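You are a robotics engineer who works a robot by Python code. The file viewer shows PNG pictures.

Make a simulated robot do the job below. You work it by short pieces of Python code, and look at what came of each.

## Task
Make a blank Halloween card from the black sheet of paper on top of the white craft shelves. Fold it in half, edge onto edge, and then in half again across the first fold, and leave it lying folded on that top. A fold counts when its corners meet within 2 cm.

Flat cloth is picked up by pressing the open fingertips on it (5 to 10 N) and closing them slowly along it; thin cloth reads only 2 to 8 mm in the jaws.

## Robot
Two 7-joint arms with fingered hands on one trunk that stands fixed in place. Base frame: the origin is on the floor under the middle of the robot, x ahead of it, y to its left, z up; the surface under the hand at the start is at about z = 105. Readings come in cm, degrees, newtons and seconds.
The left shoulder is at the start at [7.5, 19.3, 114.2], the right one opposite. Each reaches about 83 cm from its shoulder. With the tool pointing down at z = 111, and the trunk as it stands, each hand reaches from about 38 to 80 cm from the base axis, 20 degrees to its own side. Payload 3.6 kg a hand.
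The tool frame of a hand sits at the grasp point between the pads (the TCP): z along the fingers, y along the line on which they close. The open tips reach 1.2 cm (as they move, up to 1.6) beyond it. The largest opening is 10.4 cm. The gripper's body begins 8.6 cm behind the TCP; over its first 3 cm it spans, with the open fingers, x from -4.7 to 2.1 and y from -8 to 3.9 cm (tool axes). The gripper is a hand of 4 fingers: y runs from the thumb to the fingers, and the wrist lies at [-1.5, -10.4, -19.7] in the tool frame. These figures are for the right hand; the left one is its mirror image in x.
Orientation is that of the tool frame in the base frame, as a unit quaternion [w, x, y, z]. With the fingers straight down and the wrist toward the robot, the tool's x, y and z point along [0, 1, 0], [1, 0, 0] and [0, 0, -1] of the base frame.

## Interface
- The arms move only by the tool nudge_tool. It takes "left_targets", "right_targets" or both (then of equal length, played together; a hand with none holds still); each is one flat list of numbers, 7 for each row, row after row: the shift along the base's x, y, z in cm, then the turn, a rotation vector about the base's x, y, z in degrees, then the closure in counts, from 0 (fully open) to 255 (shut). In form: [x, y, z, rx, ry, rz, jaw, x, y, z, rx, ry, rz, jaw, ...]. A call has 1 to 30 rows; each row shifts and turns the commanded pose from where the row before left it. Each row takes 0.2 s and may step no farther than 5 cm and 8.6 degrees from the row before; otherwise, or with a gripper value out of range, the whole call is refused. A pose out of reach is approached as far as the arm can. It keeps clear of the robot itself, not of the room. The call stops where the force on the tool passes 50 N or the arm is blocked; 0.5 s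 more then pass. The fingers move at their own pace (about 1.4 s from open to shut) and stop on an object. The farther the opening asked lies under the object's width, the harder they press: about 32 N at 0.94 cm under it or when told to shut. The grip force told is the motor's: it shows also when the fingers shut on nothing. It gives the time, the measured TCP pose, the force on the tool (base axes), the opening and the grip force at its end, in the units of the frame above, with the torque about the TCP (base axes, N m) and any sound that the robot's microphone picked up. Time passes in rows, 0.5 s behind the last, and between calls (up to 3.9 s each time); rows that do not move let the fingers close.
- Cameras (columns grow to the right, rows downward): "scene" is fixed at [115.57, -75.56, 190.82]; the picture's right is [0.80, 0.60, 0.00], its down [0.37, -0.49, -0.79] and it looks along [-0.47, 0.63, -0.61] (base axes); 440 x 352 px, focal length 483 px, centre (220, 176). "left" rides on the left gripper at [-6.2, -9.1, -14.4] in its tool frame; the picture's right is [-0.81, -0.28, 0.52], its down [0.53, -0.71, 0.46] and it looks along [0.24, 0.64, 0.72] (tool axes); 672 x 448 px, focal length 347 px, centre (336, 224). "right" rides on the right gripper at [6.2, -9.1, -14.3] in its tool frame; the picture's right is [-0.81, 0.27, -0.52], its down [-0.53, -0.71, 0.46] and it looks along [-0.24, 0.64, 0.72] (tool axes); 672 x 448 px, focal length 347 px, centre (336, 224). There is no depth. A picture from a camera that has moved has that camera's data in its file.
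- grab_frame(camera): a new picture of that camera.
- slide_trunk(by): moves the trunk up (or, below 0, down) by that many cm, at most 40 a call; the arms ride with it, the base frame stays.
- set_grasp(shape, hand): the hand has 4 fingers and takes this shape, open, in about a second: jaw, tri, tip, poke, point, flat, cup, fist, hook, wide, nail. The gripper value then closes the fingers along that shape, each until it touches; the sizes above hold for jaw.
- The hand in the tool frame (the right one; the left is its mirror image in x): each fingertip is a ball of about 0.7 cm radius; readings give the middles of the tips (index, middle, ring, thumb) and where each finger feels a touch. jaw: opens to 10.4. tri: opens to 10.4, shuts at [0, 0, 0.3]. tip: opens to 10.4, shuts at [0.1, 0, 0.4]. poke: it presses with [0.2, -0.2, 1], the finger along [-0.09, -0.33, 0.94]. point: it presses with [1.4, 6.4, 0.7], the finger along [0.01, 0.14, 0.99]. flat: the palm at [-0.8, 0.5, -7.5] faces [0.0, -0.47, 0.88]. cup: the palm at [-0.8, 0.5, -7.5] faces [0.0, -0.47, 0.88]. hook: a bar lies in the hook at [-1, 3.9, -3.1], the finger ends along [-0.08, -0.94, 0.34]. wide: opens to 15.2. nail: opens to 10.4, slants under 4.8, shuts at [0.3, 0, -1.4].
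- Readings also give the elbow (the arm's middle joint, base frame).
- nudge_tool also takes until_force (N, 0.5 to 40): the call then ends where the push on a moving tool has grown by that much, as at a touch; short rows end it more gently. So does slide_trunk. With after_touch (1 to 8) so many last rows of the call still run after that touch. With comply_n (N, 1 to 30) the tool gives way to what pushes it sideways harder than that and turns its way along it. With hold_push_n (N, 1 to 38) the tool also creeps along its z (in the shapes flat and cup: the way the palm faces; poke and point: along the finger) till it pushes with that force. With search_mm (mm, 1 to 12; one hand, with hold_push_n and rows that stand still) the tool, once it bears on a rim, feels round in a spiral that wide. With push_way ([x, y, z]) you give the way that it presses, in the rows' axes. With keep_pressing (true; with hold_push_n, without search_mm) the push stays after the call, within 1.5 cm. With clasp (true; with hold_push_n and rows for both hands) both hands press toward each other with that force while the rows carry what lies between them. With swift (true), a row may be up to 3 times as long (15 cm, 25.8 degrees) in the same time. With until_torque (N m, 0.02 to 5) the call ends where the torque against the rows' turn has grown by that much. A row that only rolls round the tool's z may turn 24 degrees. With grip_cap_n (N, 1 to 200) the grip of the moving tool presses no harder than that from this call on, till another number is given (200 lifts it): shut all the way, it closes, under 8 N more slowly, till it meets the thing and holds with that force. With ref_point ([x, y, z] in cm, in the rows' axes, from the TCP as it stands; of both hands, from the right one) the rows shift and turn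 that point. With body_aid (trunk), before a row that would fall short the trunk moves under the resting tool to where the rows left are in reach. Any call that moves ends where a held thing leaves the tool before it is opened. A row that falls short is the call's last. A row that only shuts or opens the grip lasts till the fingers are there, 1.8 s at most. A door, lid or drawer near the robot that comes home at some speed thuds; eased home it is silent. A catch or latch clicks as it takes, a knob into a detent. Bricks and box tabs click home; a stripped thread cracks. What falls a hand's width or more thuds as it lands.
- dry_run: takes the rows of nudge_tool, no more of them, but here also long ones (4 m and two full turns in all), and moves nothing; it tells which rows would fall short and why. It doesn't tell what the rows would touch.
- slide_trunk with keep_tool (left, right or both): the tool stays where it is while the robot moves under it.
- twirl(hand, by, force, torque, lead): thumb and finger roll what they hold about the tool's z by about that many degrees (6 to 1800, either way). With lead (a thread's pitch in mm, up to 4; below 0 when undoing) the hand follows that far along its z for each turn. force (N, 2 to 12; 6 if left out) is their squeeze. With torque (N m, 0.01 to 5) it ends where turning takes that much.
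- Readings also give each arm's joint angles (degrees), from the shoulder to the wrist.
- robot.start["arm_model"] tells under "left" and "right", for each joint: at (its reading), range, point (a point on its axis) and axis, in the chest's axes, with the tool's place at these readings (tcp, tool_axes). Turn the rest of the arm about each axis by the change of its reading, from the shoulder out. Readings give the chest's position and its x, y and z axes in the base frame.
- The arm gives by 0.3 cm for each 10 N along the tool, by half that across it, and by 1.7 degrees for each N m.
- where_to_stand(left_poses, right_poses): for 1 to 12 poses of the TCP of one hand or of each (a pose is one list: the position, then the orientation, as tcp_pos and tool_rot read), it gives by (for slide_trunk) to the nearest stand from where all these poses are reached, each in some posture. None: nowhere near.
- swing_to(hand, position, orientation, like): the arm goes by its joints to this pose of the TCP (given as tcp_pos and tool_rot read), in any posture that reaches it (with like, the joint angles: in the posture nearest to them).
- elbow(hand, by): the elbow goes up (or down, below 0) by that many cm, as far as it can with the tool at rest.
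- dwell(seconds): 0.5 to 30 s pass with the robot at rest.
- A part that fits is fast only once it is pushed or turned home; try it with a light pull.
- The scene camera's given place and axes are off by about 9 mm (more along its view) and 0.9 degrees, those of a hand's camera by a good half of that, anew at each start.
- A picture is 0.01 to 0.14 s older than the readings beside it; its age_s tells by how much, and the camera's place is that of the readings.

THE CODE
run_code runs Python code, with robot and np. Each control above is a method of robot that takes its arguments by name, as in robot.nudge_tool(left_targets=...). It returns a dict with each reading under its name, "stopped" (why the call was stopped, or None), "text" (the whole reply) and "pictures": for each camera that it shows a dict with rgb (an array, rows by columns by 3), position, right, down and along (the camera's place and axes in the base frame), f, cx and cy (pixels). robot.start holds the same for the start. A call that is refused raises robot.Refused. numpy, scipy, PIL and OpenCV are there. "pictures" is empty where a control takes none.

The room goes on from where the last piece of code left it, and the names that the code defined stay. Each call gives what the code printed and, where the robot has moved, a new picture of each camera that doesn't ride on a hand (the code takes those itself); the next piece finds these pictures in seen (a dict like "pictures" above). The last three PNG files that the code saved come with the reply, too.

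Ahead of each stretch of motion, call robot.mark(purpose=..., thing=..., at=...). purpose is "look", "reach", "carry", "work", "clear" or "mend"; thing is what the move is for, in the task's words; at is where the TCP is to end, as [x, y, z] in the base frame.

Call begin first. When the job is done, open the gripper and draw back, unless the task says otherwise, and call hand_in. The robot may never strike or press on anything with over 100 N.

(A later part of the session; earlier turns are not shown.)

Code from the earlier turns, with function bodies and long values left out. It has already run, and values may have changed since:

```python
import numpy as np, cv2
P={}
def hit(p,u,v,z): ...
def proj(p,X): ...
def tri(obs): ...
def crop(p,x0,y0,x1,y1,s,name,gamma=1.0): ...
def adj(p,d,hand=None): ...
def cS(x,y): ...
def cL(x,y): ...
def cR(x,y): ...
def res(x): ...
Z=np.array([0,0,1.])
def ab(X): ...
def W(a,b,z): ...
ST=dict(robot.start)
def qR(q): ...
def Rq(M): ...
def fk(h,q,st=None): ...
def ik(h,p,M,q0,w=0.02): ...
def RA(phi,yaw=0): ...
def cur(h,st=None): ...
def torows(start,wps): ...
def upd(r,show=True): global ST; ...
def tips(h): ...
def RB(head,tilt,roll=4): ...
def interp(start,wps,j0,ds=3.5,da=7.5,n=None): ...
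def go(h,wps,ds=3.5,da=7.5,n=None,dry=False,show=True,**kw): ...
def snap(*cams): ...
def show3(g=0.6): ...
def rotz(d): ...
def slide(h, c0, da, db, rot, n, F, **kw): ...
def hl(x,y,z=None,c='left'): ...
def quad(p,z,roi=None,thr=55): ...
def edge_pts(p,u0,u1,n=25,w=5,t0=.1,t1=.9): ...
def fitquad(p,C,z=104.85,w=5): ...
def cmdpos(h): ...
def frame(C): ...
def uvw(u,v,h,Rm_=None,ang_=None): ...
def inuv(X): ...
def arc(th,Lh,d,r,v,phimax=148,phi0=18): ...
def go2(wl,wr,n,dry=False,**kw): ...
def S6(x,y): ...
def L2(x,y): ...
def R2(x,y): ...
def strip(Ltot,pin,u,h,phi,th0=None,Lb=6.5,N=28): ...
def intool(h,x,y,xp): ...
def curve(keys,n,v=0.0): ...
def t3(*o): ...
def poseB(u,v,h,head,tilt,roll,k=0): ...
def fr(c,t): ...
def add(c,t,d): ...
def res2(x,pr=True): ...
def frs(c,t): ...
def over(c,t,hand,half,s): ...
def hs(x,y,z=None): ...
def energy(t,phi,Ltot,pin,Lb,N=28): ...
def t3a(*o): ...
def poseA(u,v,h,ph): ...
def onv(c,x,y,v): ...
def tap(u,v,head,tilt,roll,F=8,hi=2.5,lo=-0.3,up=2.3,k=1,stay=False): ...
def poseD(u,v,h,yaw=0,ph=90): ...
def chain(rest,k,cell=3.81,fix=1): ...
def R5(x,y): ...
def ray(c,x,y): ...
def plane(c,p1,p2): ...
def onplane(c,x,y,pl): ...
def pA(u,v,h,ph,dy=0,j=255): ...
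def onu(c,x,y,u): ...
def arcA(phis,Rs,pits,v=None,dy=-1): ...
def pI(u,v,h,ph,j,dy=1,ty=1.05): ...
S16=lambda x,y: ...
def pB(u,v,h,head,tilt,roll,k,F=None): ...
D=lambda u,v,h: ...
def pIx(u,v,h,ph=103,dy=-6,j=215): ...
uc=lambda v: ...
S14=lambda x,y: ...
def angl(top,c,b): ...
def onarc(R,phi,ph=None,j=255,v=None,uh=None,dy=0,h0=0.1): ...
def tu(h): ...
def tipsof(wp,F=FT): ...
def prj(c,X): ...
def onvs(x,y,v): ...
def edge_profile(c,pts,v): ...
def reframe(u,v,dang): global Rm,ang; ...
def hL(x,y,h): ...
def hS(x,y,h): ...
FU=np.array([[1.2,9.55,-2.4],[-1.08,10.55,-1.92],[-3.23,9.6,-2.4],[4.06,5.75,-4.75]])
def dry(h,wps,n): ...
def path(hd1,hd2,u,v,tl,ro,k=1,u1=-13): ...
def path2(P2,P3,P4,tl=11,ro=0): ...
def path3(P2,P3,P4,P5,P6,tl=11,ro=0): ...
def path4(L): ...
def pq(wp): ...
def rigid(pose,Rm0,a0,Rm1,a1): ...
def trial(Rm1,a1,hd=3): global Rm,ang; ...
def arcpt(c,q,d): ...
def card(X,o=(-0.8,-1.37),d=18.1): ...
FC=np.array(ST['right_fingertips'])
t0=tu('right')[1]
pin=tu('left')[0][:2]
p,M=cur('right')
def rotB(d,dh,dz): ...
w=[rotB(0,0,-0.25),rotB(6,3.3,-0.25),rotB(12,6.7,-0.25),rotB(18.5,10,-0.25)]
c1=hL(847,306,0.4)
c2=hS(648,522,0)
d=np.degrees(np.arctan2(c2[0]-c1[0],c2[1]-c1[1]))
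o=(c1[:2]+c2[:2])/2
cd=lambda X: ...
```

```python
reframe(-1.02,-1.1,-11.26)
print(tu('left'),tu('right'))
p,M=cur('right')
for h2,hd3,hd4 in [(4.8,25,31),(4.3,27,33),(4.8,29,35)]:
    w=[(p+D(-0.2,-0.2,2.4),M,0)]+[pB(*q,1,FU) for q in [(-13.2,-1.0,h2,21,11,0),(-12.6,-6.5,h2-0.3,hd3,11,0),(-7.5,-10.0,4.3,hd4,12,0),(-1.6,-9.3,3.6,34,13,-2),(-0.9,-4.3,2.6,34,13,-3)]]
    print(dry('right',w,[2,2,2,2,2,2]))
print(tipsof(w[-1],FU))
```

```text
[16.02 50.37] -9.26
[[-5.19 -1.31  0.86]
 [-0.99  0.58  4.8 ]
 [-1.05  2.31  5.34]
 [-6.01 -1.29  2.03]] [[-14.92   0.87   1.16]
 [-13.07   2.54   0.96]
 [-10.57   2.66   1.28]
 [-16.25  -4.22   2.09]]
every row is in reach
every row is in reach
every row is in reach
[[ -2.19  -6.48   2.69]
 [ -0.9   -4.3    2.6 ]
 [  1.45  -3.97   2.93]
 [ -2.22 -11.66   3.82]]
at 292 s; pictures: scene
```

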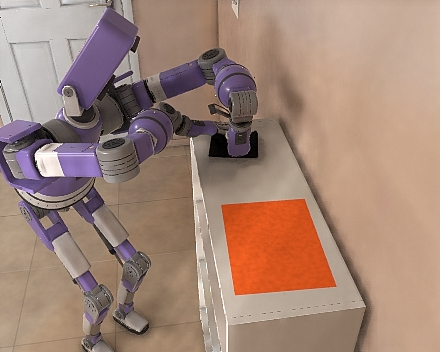

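```python
p,M=cur('right')
w=[(p+D(-0.2,-0.2,2.5),M,0)]+[pB(*q,1,FU) for q in [(-13.2,-1.0,5.0,21,11,0),(-12.6,-6.5,4.8,26,11,0),(-7.5,-10.2,4.6,32,12,0),(-1.4,-9.5,3.8,34,13,-2),(-0.8,-4.5,2.9,34,13,-3)]]
robot.mark(purpose='mend',thing='black sheet of paper',at=[float(x) for x in w[-1][0]])
r=go('right',w,n=[3,2,2,2,2,3])
print(tu('left'));print(tu('right'))
show3()
```

```text
t 295.6 stopped: None
left abz [ 10.74  50.14 106.34] F [0.64 0.07 4.8 ] gap 0.37 grip 4.2 q [148.4, 46.0, -107.7, 92.3, 109.3, -110.7, 0.7]
right abz [ 17.86  36.78 103.09] F [-0.14  0.14 -1.1 ] gap 9.6 grip 0.0 q [135.2, 25.1, -92.1, 125.8, -113.6, 44.7, -134.3]
[[-5.19 -1.3   0.85]
 [-0.96  0.57  4.78]
 [-1.01  2.29  5.32]
 [-6.   -1.28  2.02]]
[[ -2.07  -6.72   2.85]
 [ -0.68  -4.54   2.72]
 [  1.57  -4.09   3.15]
 [ -2.14 -11.98   3.83]]
at 296 s; pictures: scene, s.png, l.png, r.png
```

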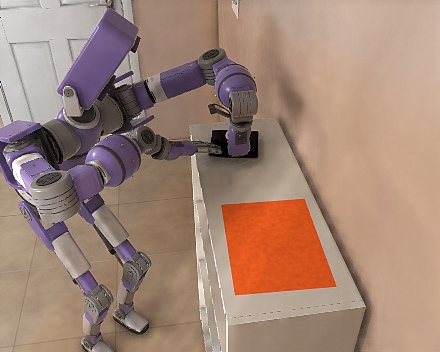

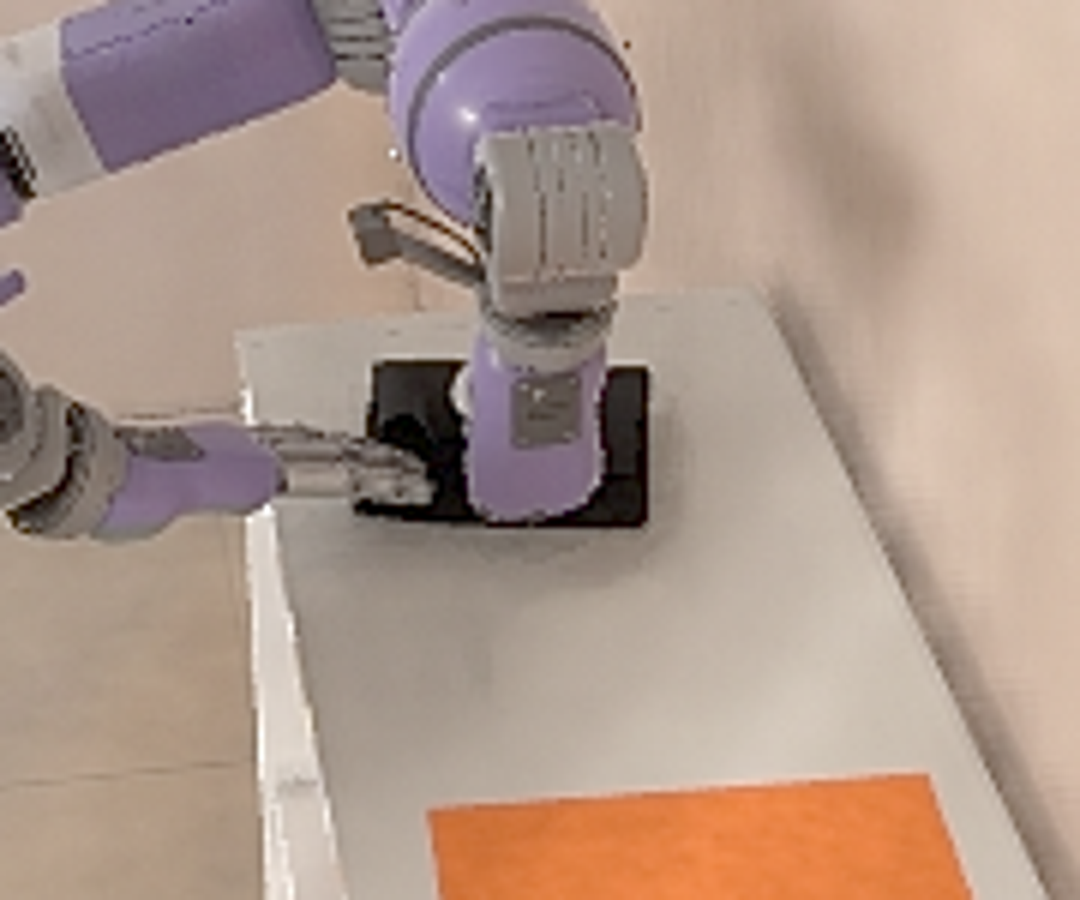

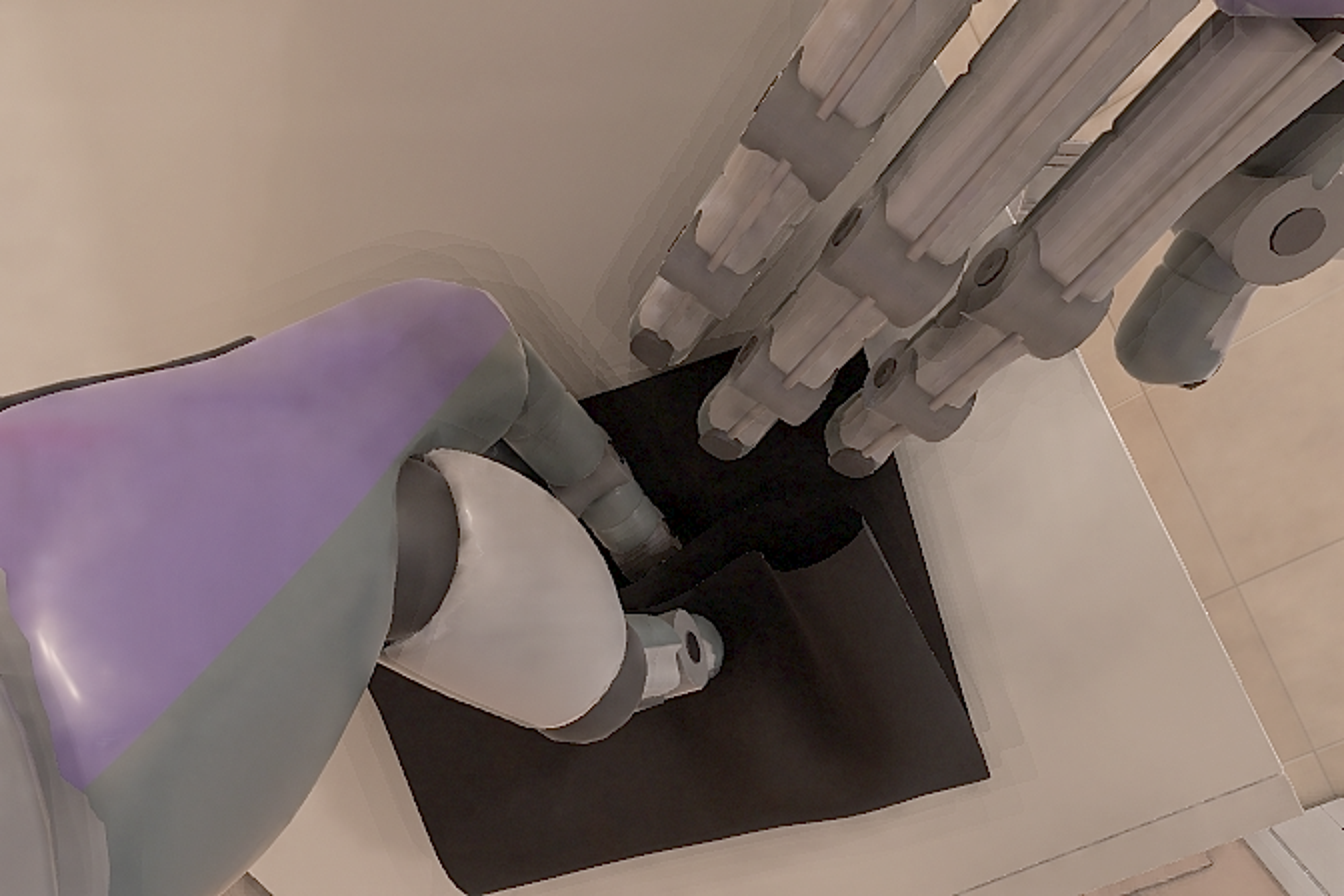

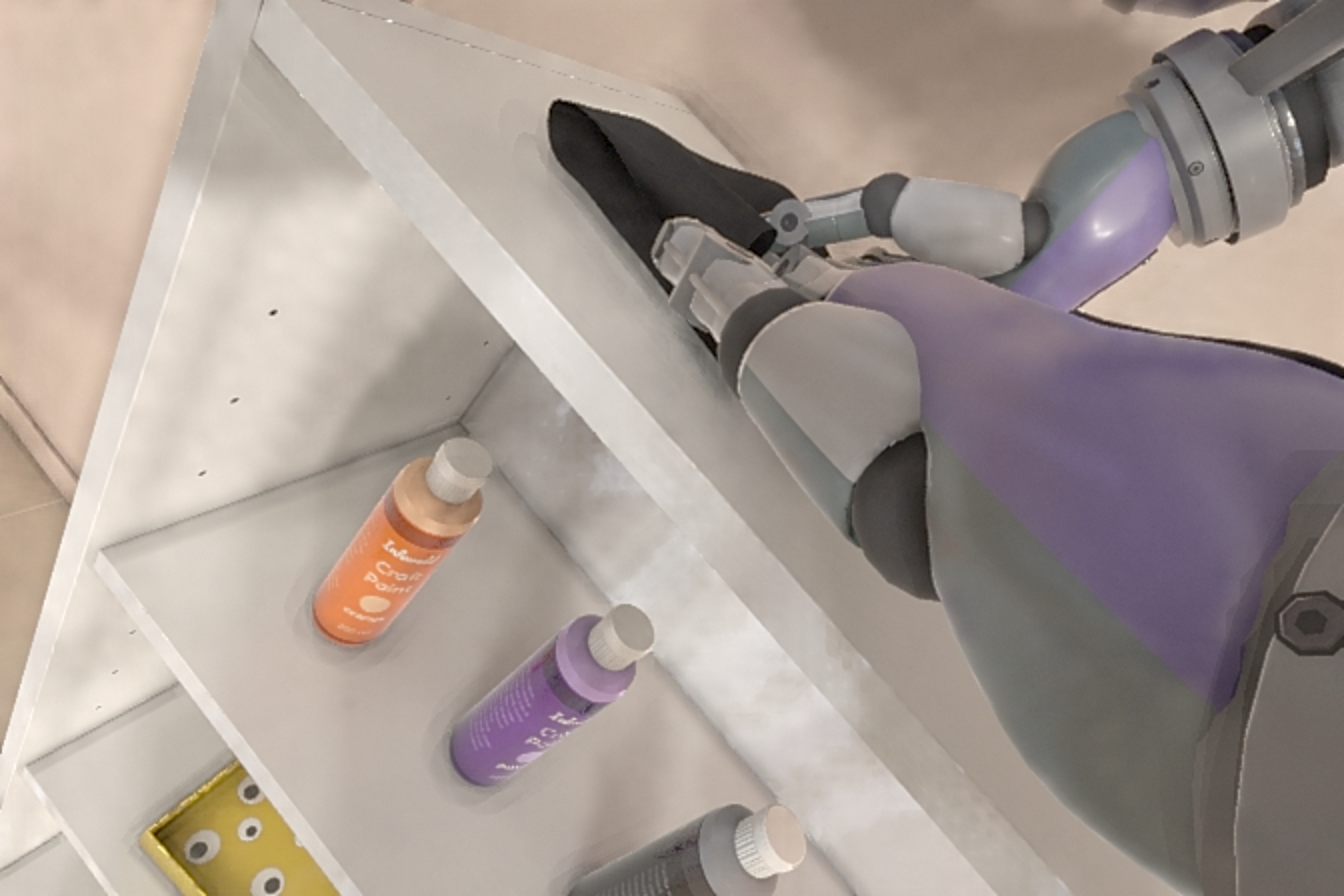

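```python
print('nose near',t3(L2(990,776),R2(553,103)))
print('flap near corner',t3(L2(863,518),R2(777,233)))
print('far nose',t3(L2(462,890),S6(648,368)))
print('base edge',hL(582,399,0.4),hL(740,348,0.6),hS(647,525,0),hS(355,510,0.8),'near',hL(895,455,0.4),hL(955,680,0.2))
print('near prof',[np.round(onv('right',*p,-7.45),2) for p in [(718,360),(655,268),(580,180),(555,150),(548,120),(556,101),(585,112),(620,150),(670,190),(770,232)]])
print('far top',[np.round(onv('right',*p,7.3),2) for p in [(640,122),(680,146),(720,165),(780,183),(797,200)]])
print('nose sil',[hL(x,y,1.5) for x,y in [(990,776),(870,815),(700,846),(560,878),(475,893)]])
print('far edge',[hL(x,y,2.2) for x,y in [(370,690),(410,790),(445,870)]])
crop(P['left'],150,140,520,448,4,'l.png',0.3)
crop(P['right'],260,35,450,190,7,'r.png',0.35)
crop(P['scene'],195,110,275,170,14,'s.png',0.35)
```

```text
nose near (array([-13.07,  -6.45,   1.41]), [array([-0.5, -0.7]), array([-0.1, -0.6])])
flap near corner (array([-3.34, -5.83,  4.21]), [array([1. , 1.4]), array([0.3, 1. ])])
far nose (array([-10.41,   7.88,   2.81]), [array([ 0.7, -2.5]), array([ 0.1, -0.4])])
base edge [ 0.33 -0.74  0.4 ] [-0.   -4.73  0.6 ] [0.27 7.36 0.  ] [ 0.11 -7.53  0.8 ] near [-3.94 -7.14  0.4 ] [-10.88  -6.58   0.2 ]
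near prof [array([-1.35, -7.45,  0.66]), array([-5.11, -7.45,  0.94]), array([-9.45, -7.45,  0.79]), array([-11.01,  -7.45,   0.75]), array([-11.94,  -7.45,   1.25]), array([-12.07,  -7.45,   1.92]), array([-10.8 ,  -7.45,   2.47]), array([-8.81, -7.45,  2.57]), array([-6.43, -7.45,  3.  ]), array([-2.93, -7.45,  4.51])]
far top [array([-19.39,   7.3 ,  -0.71]), array([-16.39,   7.3 ,   0.12]), array([-13.74,   7.3 ,   1.07]), array([-10.43,   7.3 ,   2.74]), array([-9.11,  7.3 ,  2.81])]
nose sil [array([-13.03,  -6.45,   1.5 ]), array([-13.23,  -3.09,   1.5 ]), array([-12.68,   1.77,   1.5 ]), array([-12.43,   6.21,   1.5 ]), array([-12.1 ,   8.99,   1.5 ])]
far edge [array([-4.14,  7.33,  2.2 ]), array([-7.39,  8.1 ,  2.2 ]), array([-10.3 ,   8.69,   2.2 ])]
at 296 s; pictures: l.png, r.png, s.png
```

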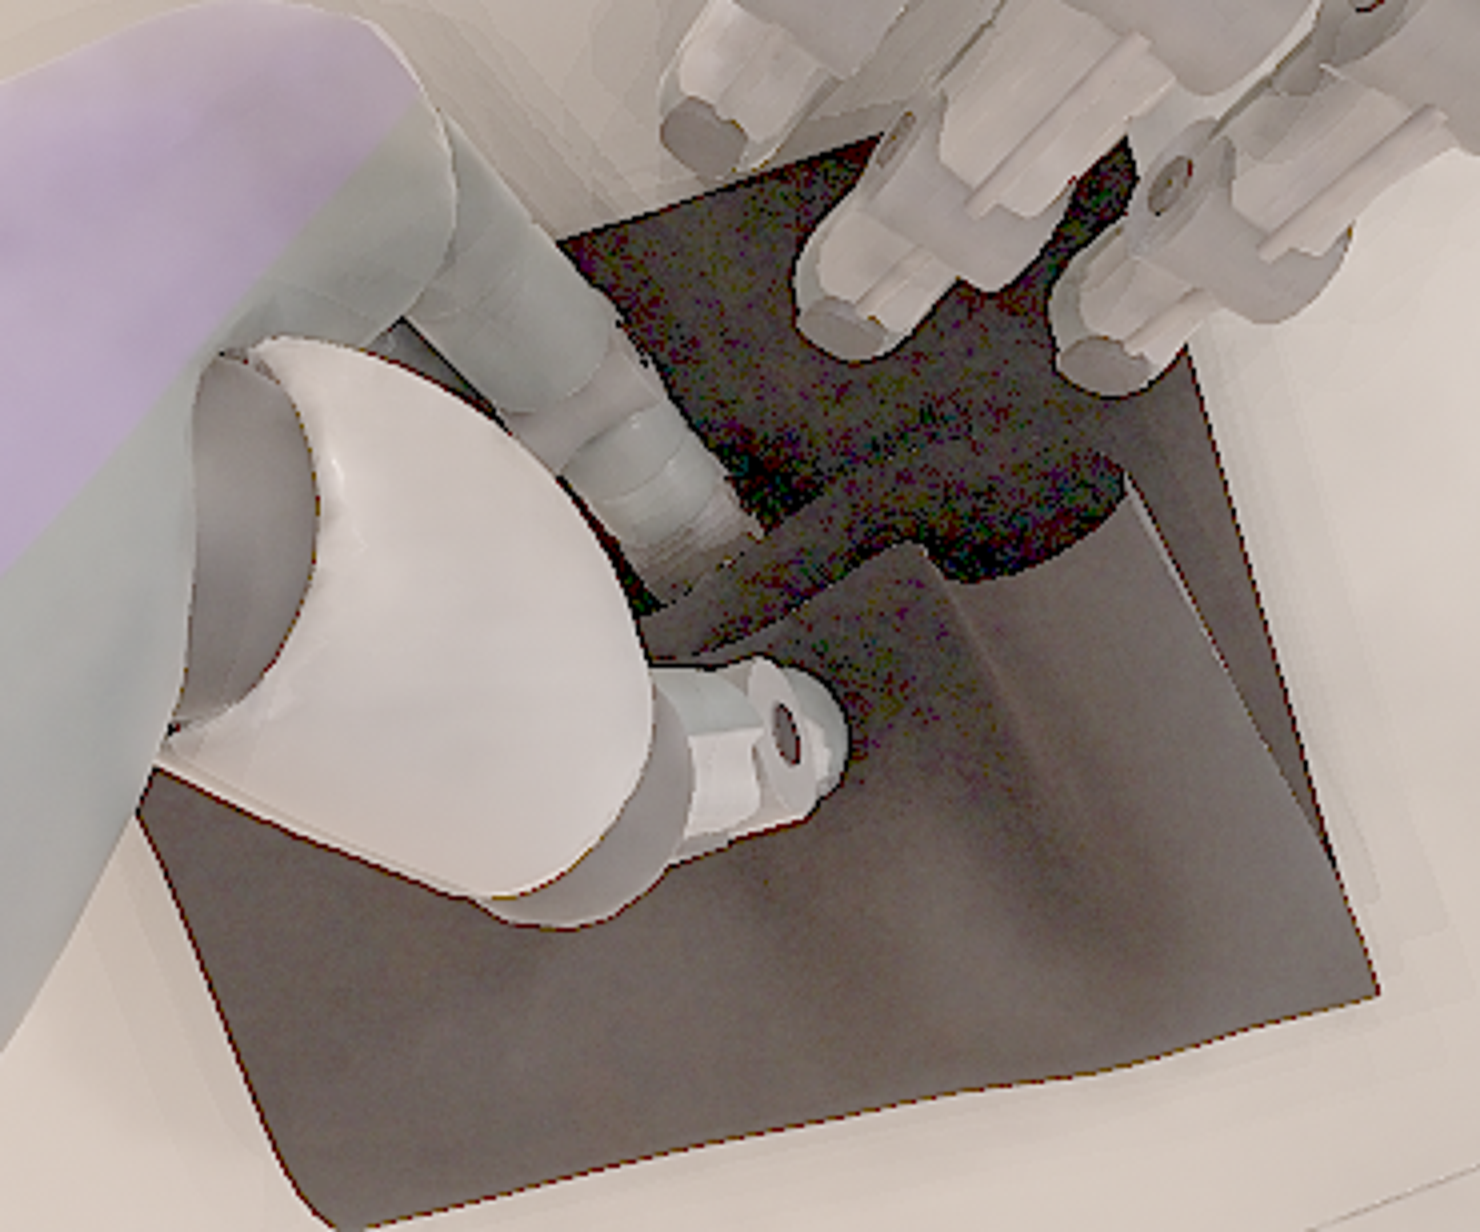

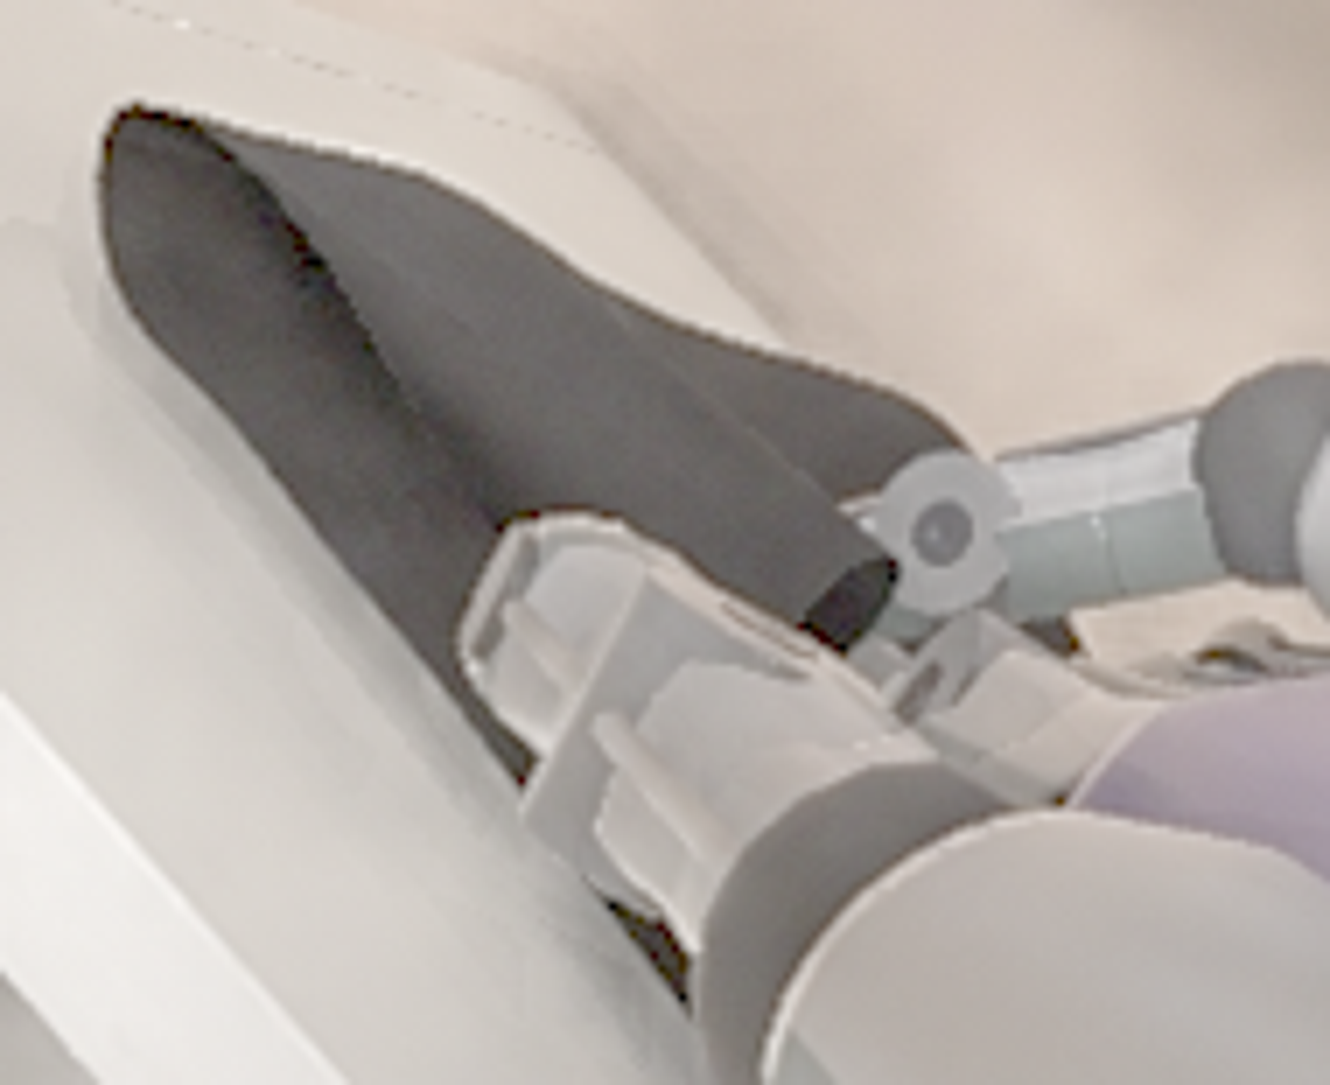

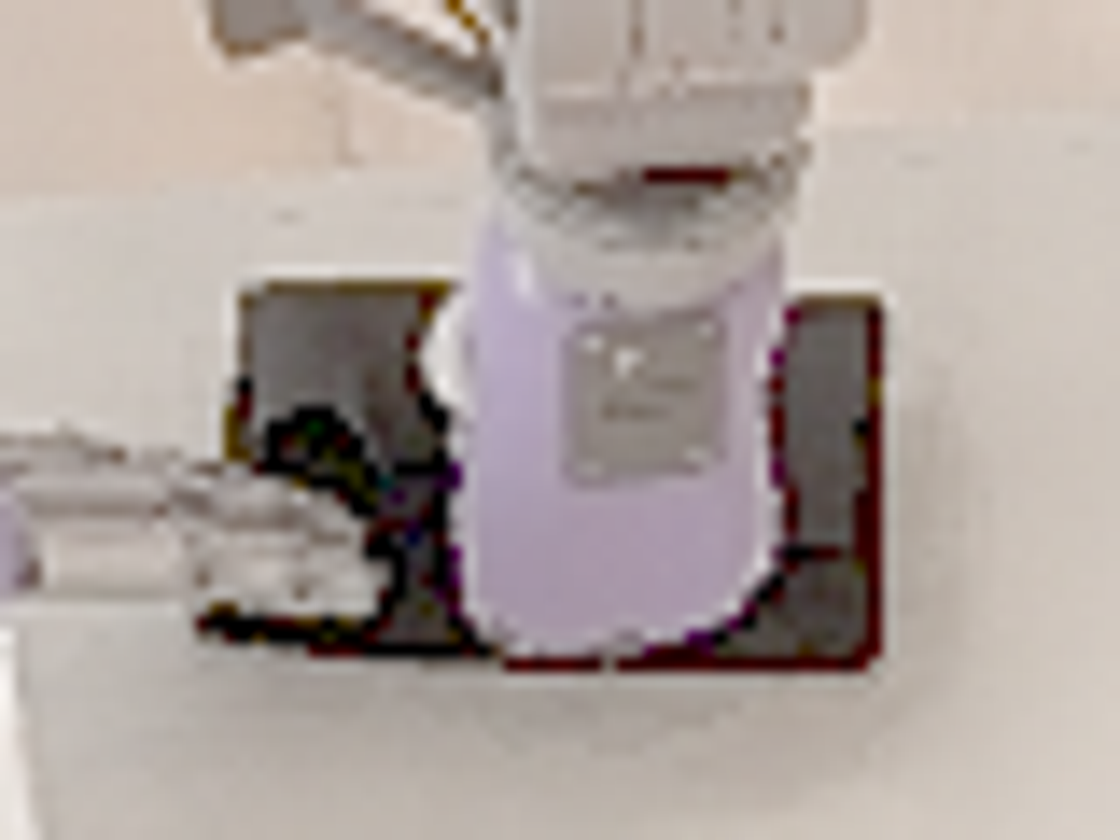

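```python
reframe(0.38,0.04,-4.6)
print(tu('left'),tu('right'))
FC=np.array(ST['right_fingertips'])
w=[pB(-2.0,-6.35,1.8,37,13,-3.5,0,FC),pB(-2.0,-6.35,0.1,37,13,-3.5,0,FC)]
print(tipsof(w[-1],FC),dry('right',w,[2,6]))
robot.mark(purpose='mend',thing='black sheet of paper',at=[float(x) for x in w[-1][0]])
r=go('right',w,n=[2,6],until_force=8)
print(tu('left'));print(tu('right'))
show3()
```

```text
[16.4  50.34] -13.86
[[-5.44 -1.78  0.85]
 [-1.38  0.42  4.78]
 [-1.56  2.13  5.32]
 [-6.25 -1.82  2.02]] [[ -1.9   -6.94   2.85]
 [ -0.69  -4.65   2.72]
 [  1.52  -4.02   3.15]
 [ -1.55 -12.18   3.83]]
[[ -2.    -6.35   0.1 ]
 [ -0.73  -4.1    0.  ]
 [  1.49  -3.52   0.45]
 [ -1.79 -11.61   1.04]] every row is in reach
t 297.8 stopped: None
left abz [ 10.76  50.13 106.33] F [0.14 1.13 5.5 ] gap 0.37 grip 3.9 q [148.3, 45.9, -107.7, 92.2, 109.2, -110.8, 0.8]
right abz [ 17.61  37.46 100.69] F [ 0.21 -1.34  4.5 ] gap 0.0 grip 0.1 q [131.0, 23.6, -93.6, 126.3, -123.0, 46.3, -129.1]
[[-5.42 -1.79  0.84]
 [-1.39  0.43  4.78]
 [-1.58  2.14  5.32]
 [-6.24 -1.84  2.01]]
[[ -2.15  -6.2    0.72]
 [ -1.06  -3.94   0.66]
 [  1.35  -3.47   0.96]
 [ -1.92 -11.57   1.46]]
at 298 s; pictures: scene, s.png, l.png, r.png
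```

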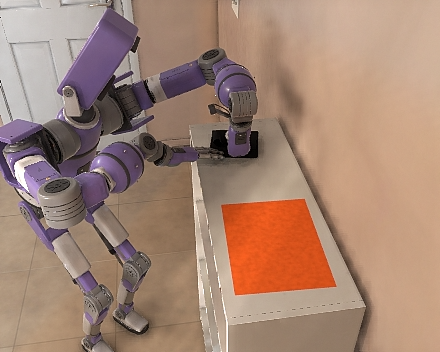

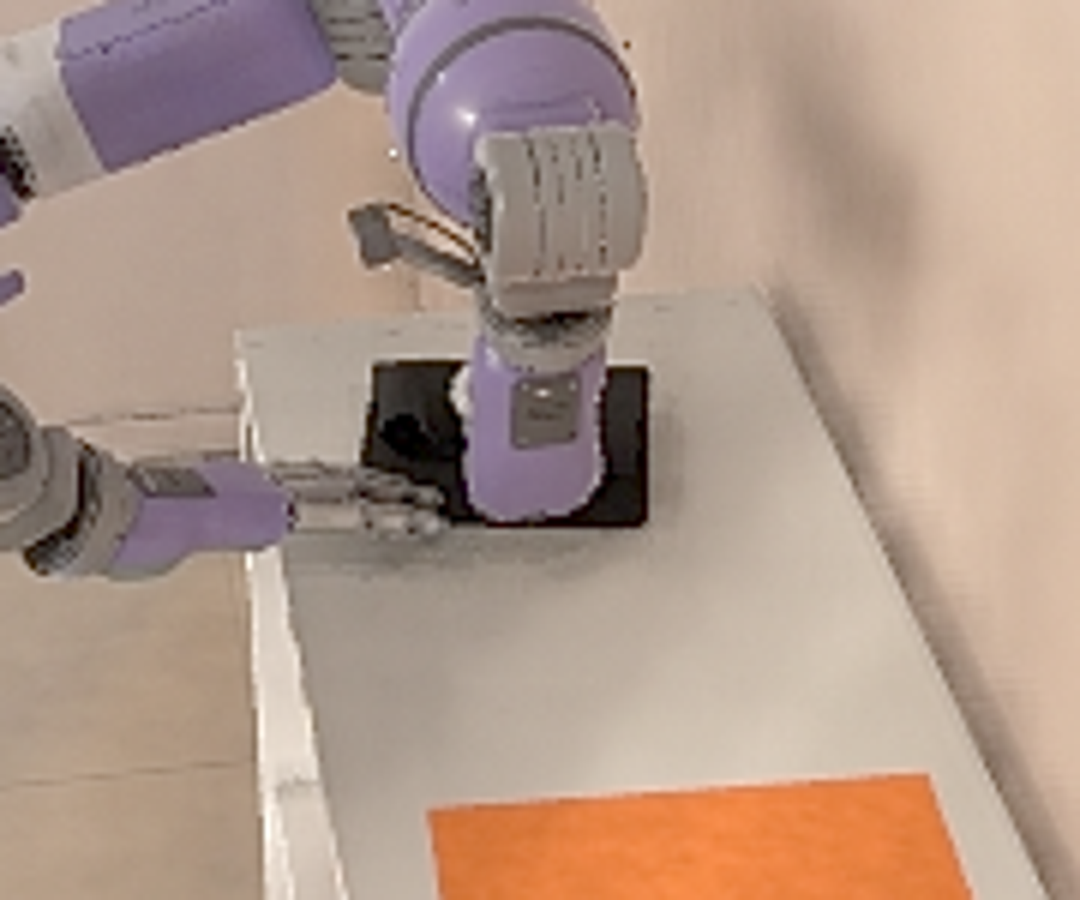

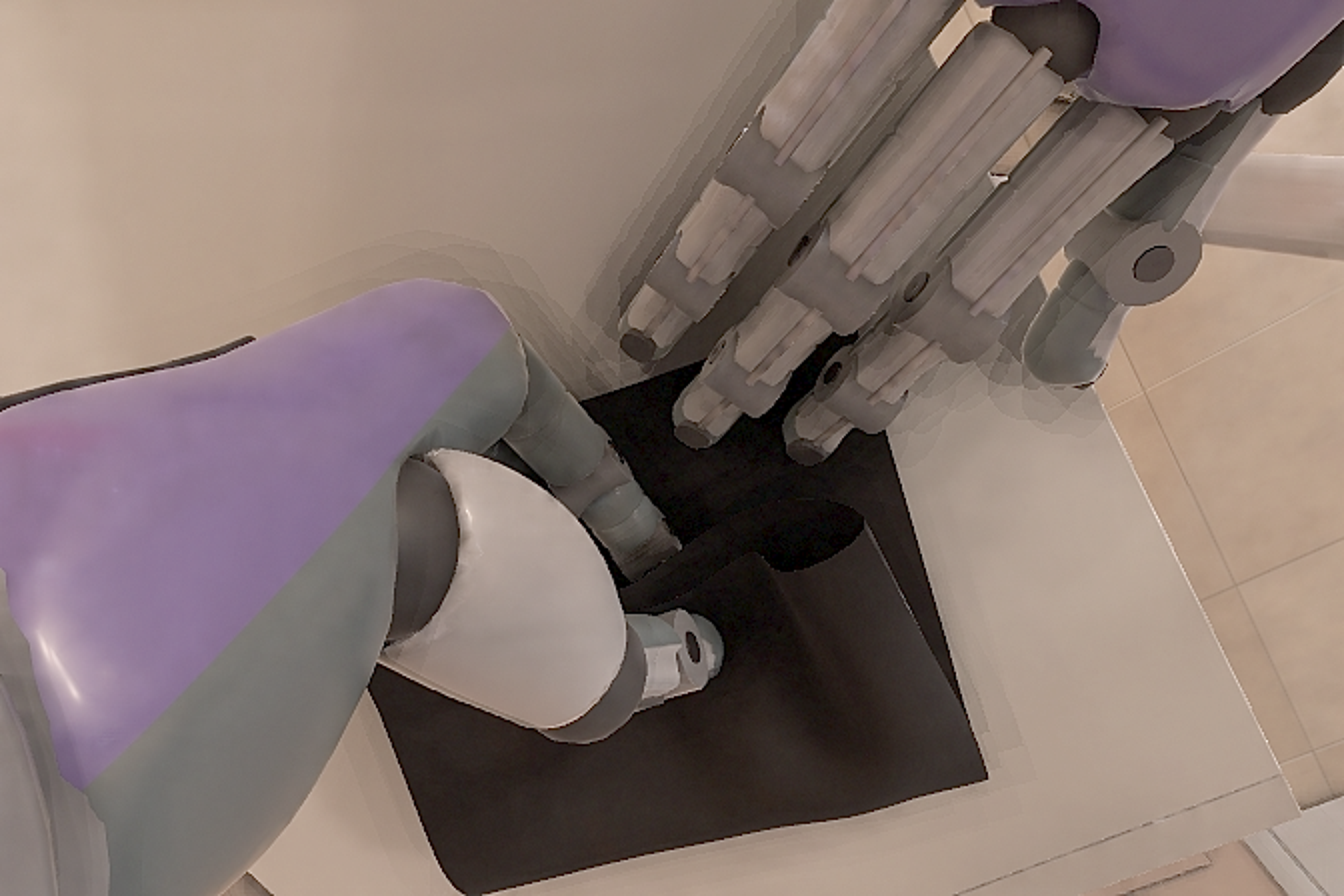

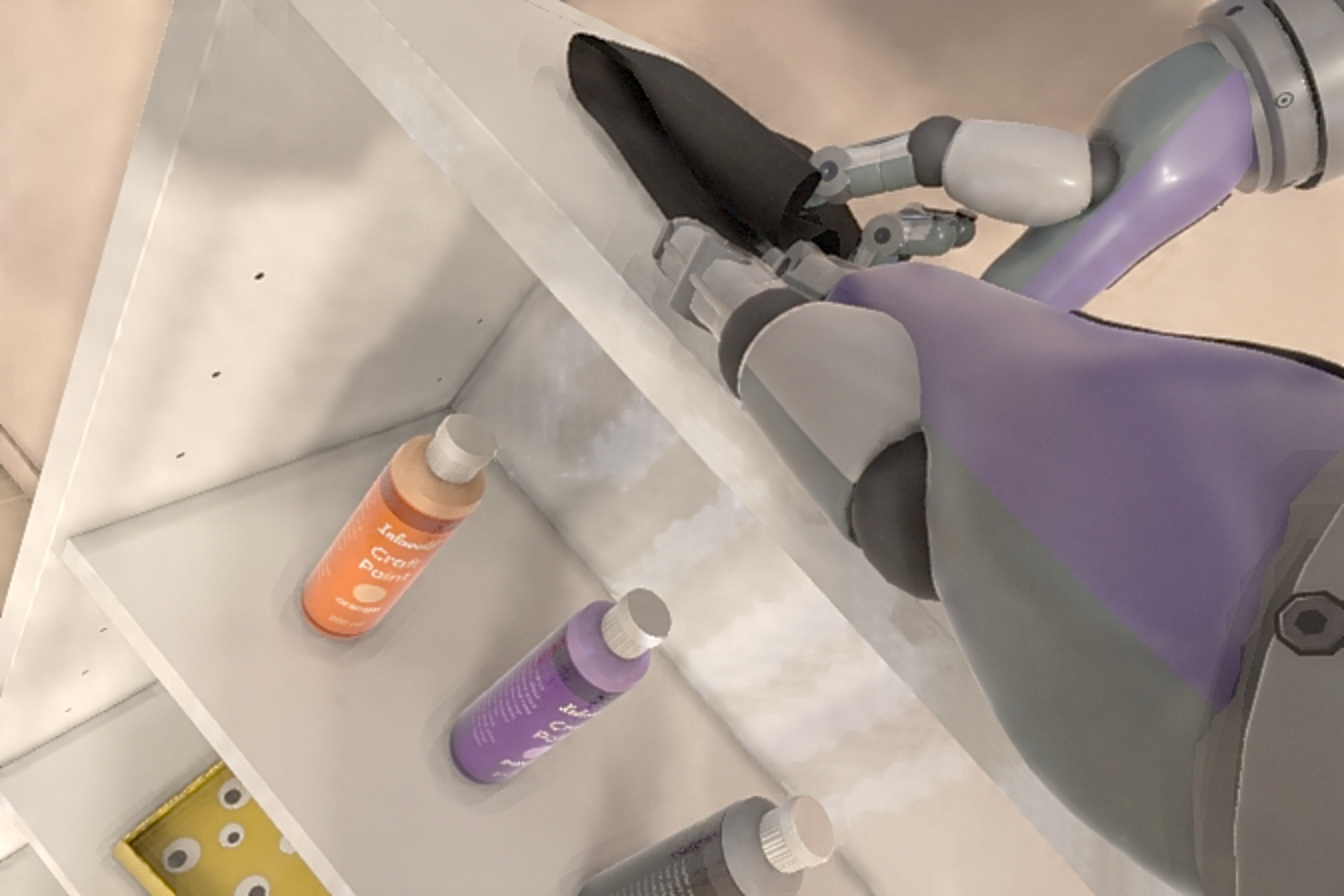

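```python
p,M=cur('right')
robot.mark(purpose='mend',thing='black sheet of paper',at=[float(x) for x in p])
r=upd(robot.nudge_tool(right_targets=[0,0,0,0,0,0,0]*3,hold_push_n=10,push_way=[0,0,-1],keep_pressing=True),False)
p,M=cur('left')
w=[(p+Z*0.5,M,250),(p+Z*1.0,M,218),(p+Z*1.0,M,218)]
robot.mark(purpose='mend',thing='black sheet of paper',at=[float(x) for x in w[-1][0]])
r=go('left',w,n=[1,3,3])
print(tu('left'));print(tu('right'))
show3()
```

```text
t 300.5 stopped: None
left abz [ 10.67  50.16 107.24] F [0.64 0.64 0.  ] gap 1.62 grip 0.1 q [149.0, 45.6, -107.0, 91.4, 109.8, -112.2, 0.4]
right abz [ 17.56  37.63 100.6 ] F [ 0.85  0.99 10.5 ] gap 0.0 grip 0.0 q [129.9, 24.0, -93.3, 126.8, -125.4, 45.9, -128.2]
[[-5.02 -1.52  0.85]
 [-2.15  0.24  5.23]
 [-2.18  1.91  5.91]
 [-6.58 -1.86  3.38]]
[[ -2.11  -6.26   0.58]
 [ -0.91  -4.02   0.69]
 [  1.32  -3.42   1.08]
 [ -1.94 -11.53   1.46]]
at 300 s; pictures: scene, s.png, l.png, r.png
```

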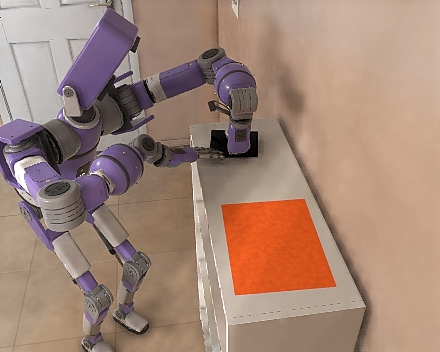

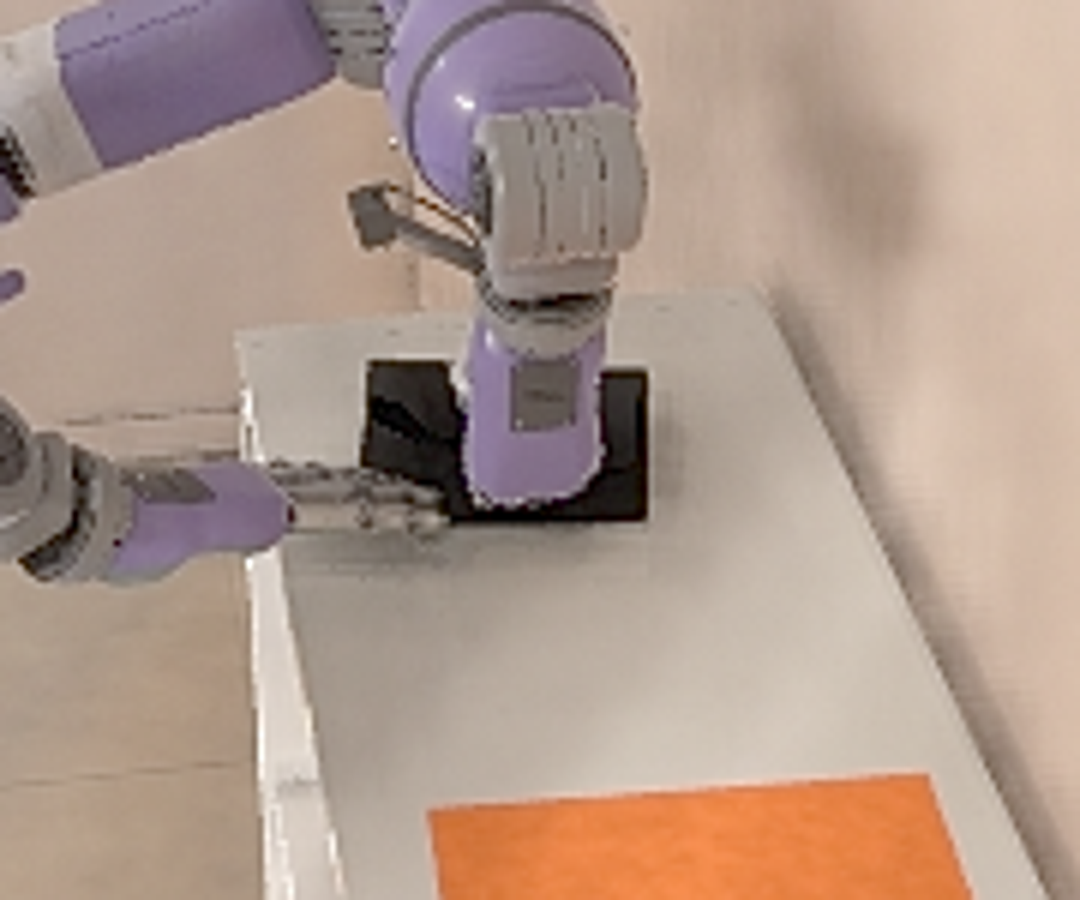

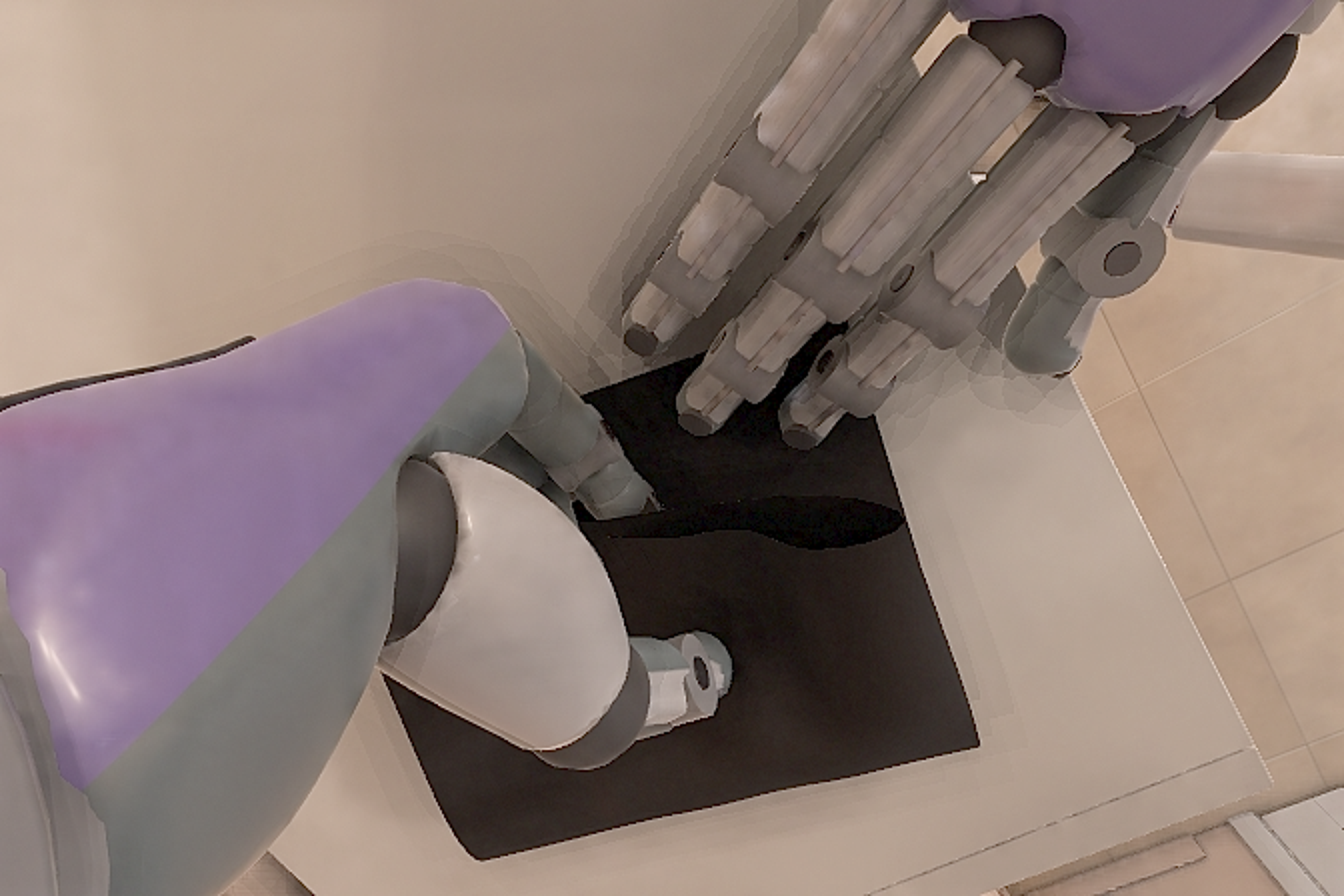

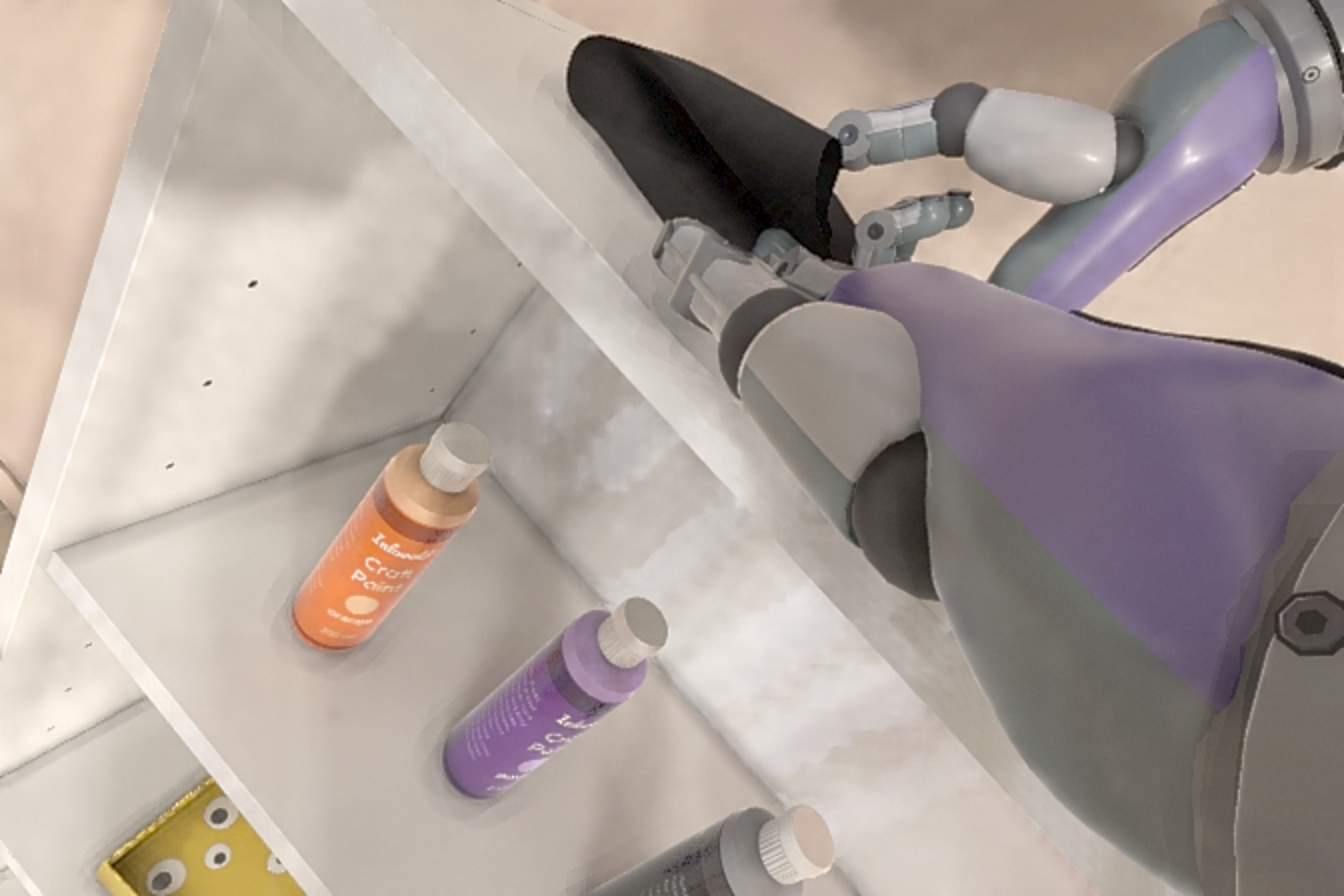

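```python
print('nose near',t3(L2(979,745),R2(576,45)))
print('flap near corner',t3(L2(905,520),R2(836,138)))
print('far nose',t3(L2(478,858),S6(648,371)))
print('base edge',hL(585,394,0.3),hL(703,352,0.1),'near',hL(875,415,0.1))
print('near prof',[np.round(onv('right',*p,-7.45),2) for p in [(663,218),(620,160),(580,112),(567,82),(572,52),(590,36),(620,42),(700,72),(836,138)]])
print('nose sil',[hL(x,y,1.5) for x,y in [(979,745),(870,772),(700,808),(560,843),(480,860)]])
print('far edge',[[hL(x,y,h) for h in (1.5,2.5)] for x,y in [(383,680),(420,760),(455,830)]])
print('far corner',[np.round(onvs(640,465,v),2) for v in (7.0,7.5)])
crop(P['left'],150,140,520,448,4,'l.png',0.3)
crop(P['right'],270,5,450,160,7,'r.png',0.35)
crop(P['scene'],195,110,275,170,14,'s.png',0.35)
```

```text
nose near (array([-12.51,  -7.73,   1.65]), [array([-1.7, -1.8]), array([-0.4, -2. ])])
flap near corner (array([-3.4 , -7.01,  5.26]), [array([-1. , -1.2]), array([-0.3, -1. ])])
far nose (array([-11.88,   6.97,   2.32]), [array([ 0.8, -2.5]), array([ 0.1, -0.4])])
base edge [-0.17 -0.82  0.3 ] [-0.16 -4.03  0.1 ] near [-3.13 -7.65  0.1 ]
near prof [array([-5.83, -7.45,  0.1 ]), array([-8.48, -7.45,  0.2 ]), array([-10.96,  -7.45,   0.17]), array([-12.14,  -7.45,   0.48]), array([-12.66,  -7.45,   1.26]), array([-12.36,  -7.45,   2.06]), array([-11.16,  -7.45,   2.66]), array([-7.98, -7.45,  3.83]), array([-3.13, -7.45,  5.26])]
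nose sil [array([-12.82,  -7.81,   1.5 ]), array([-12.91,  -4.73,   1.5 ]), array([-12.85,   0.38,   1.5 ]), array([-13.  ,   5.01,   1.5 ]), array([-12.97,   7.77,   1.5 ])]
far edge [[array([-5.89,  7.55,  1.5 ]), array([-5.32,  6.72,  2.5 ])], [array([-8.81,  7.82,  1.5 ]), array([-8.06,  6.98,  2.5 ])], [array([-11.61,   8.  ,   1.5 ]), array([-10.69,   7.15,   2.5 ])]]
far corner [array([68.57,  7.  , 50.65]), array([224.7 ,   7.5 , 156.55])]
at 300 s; pictures: l.png, r.png, s.png
```

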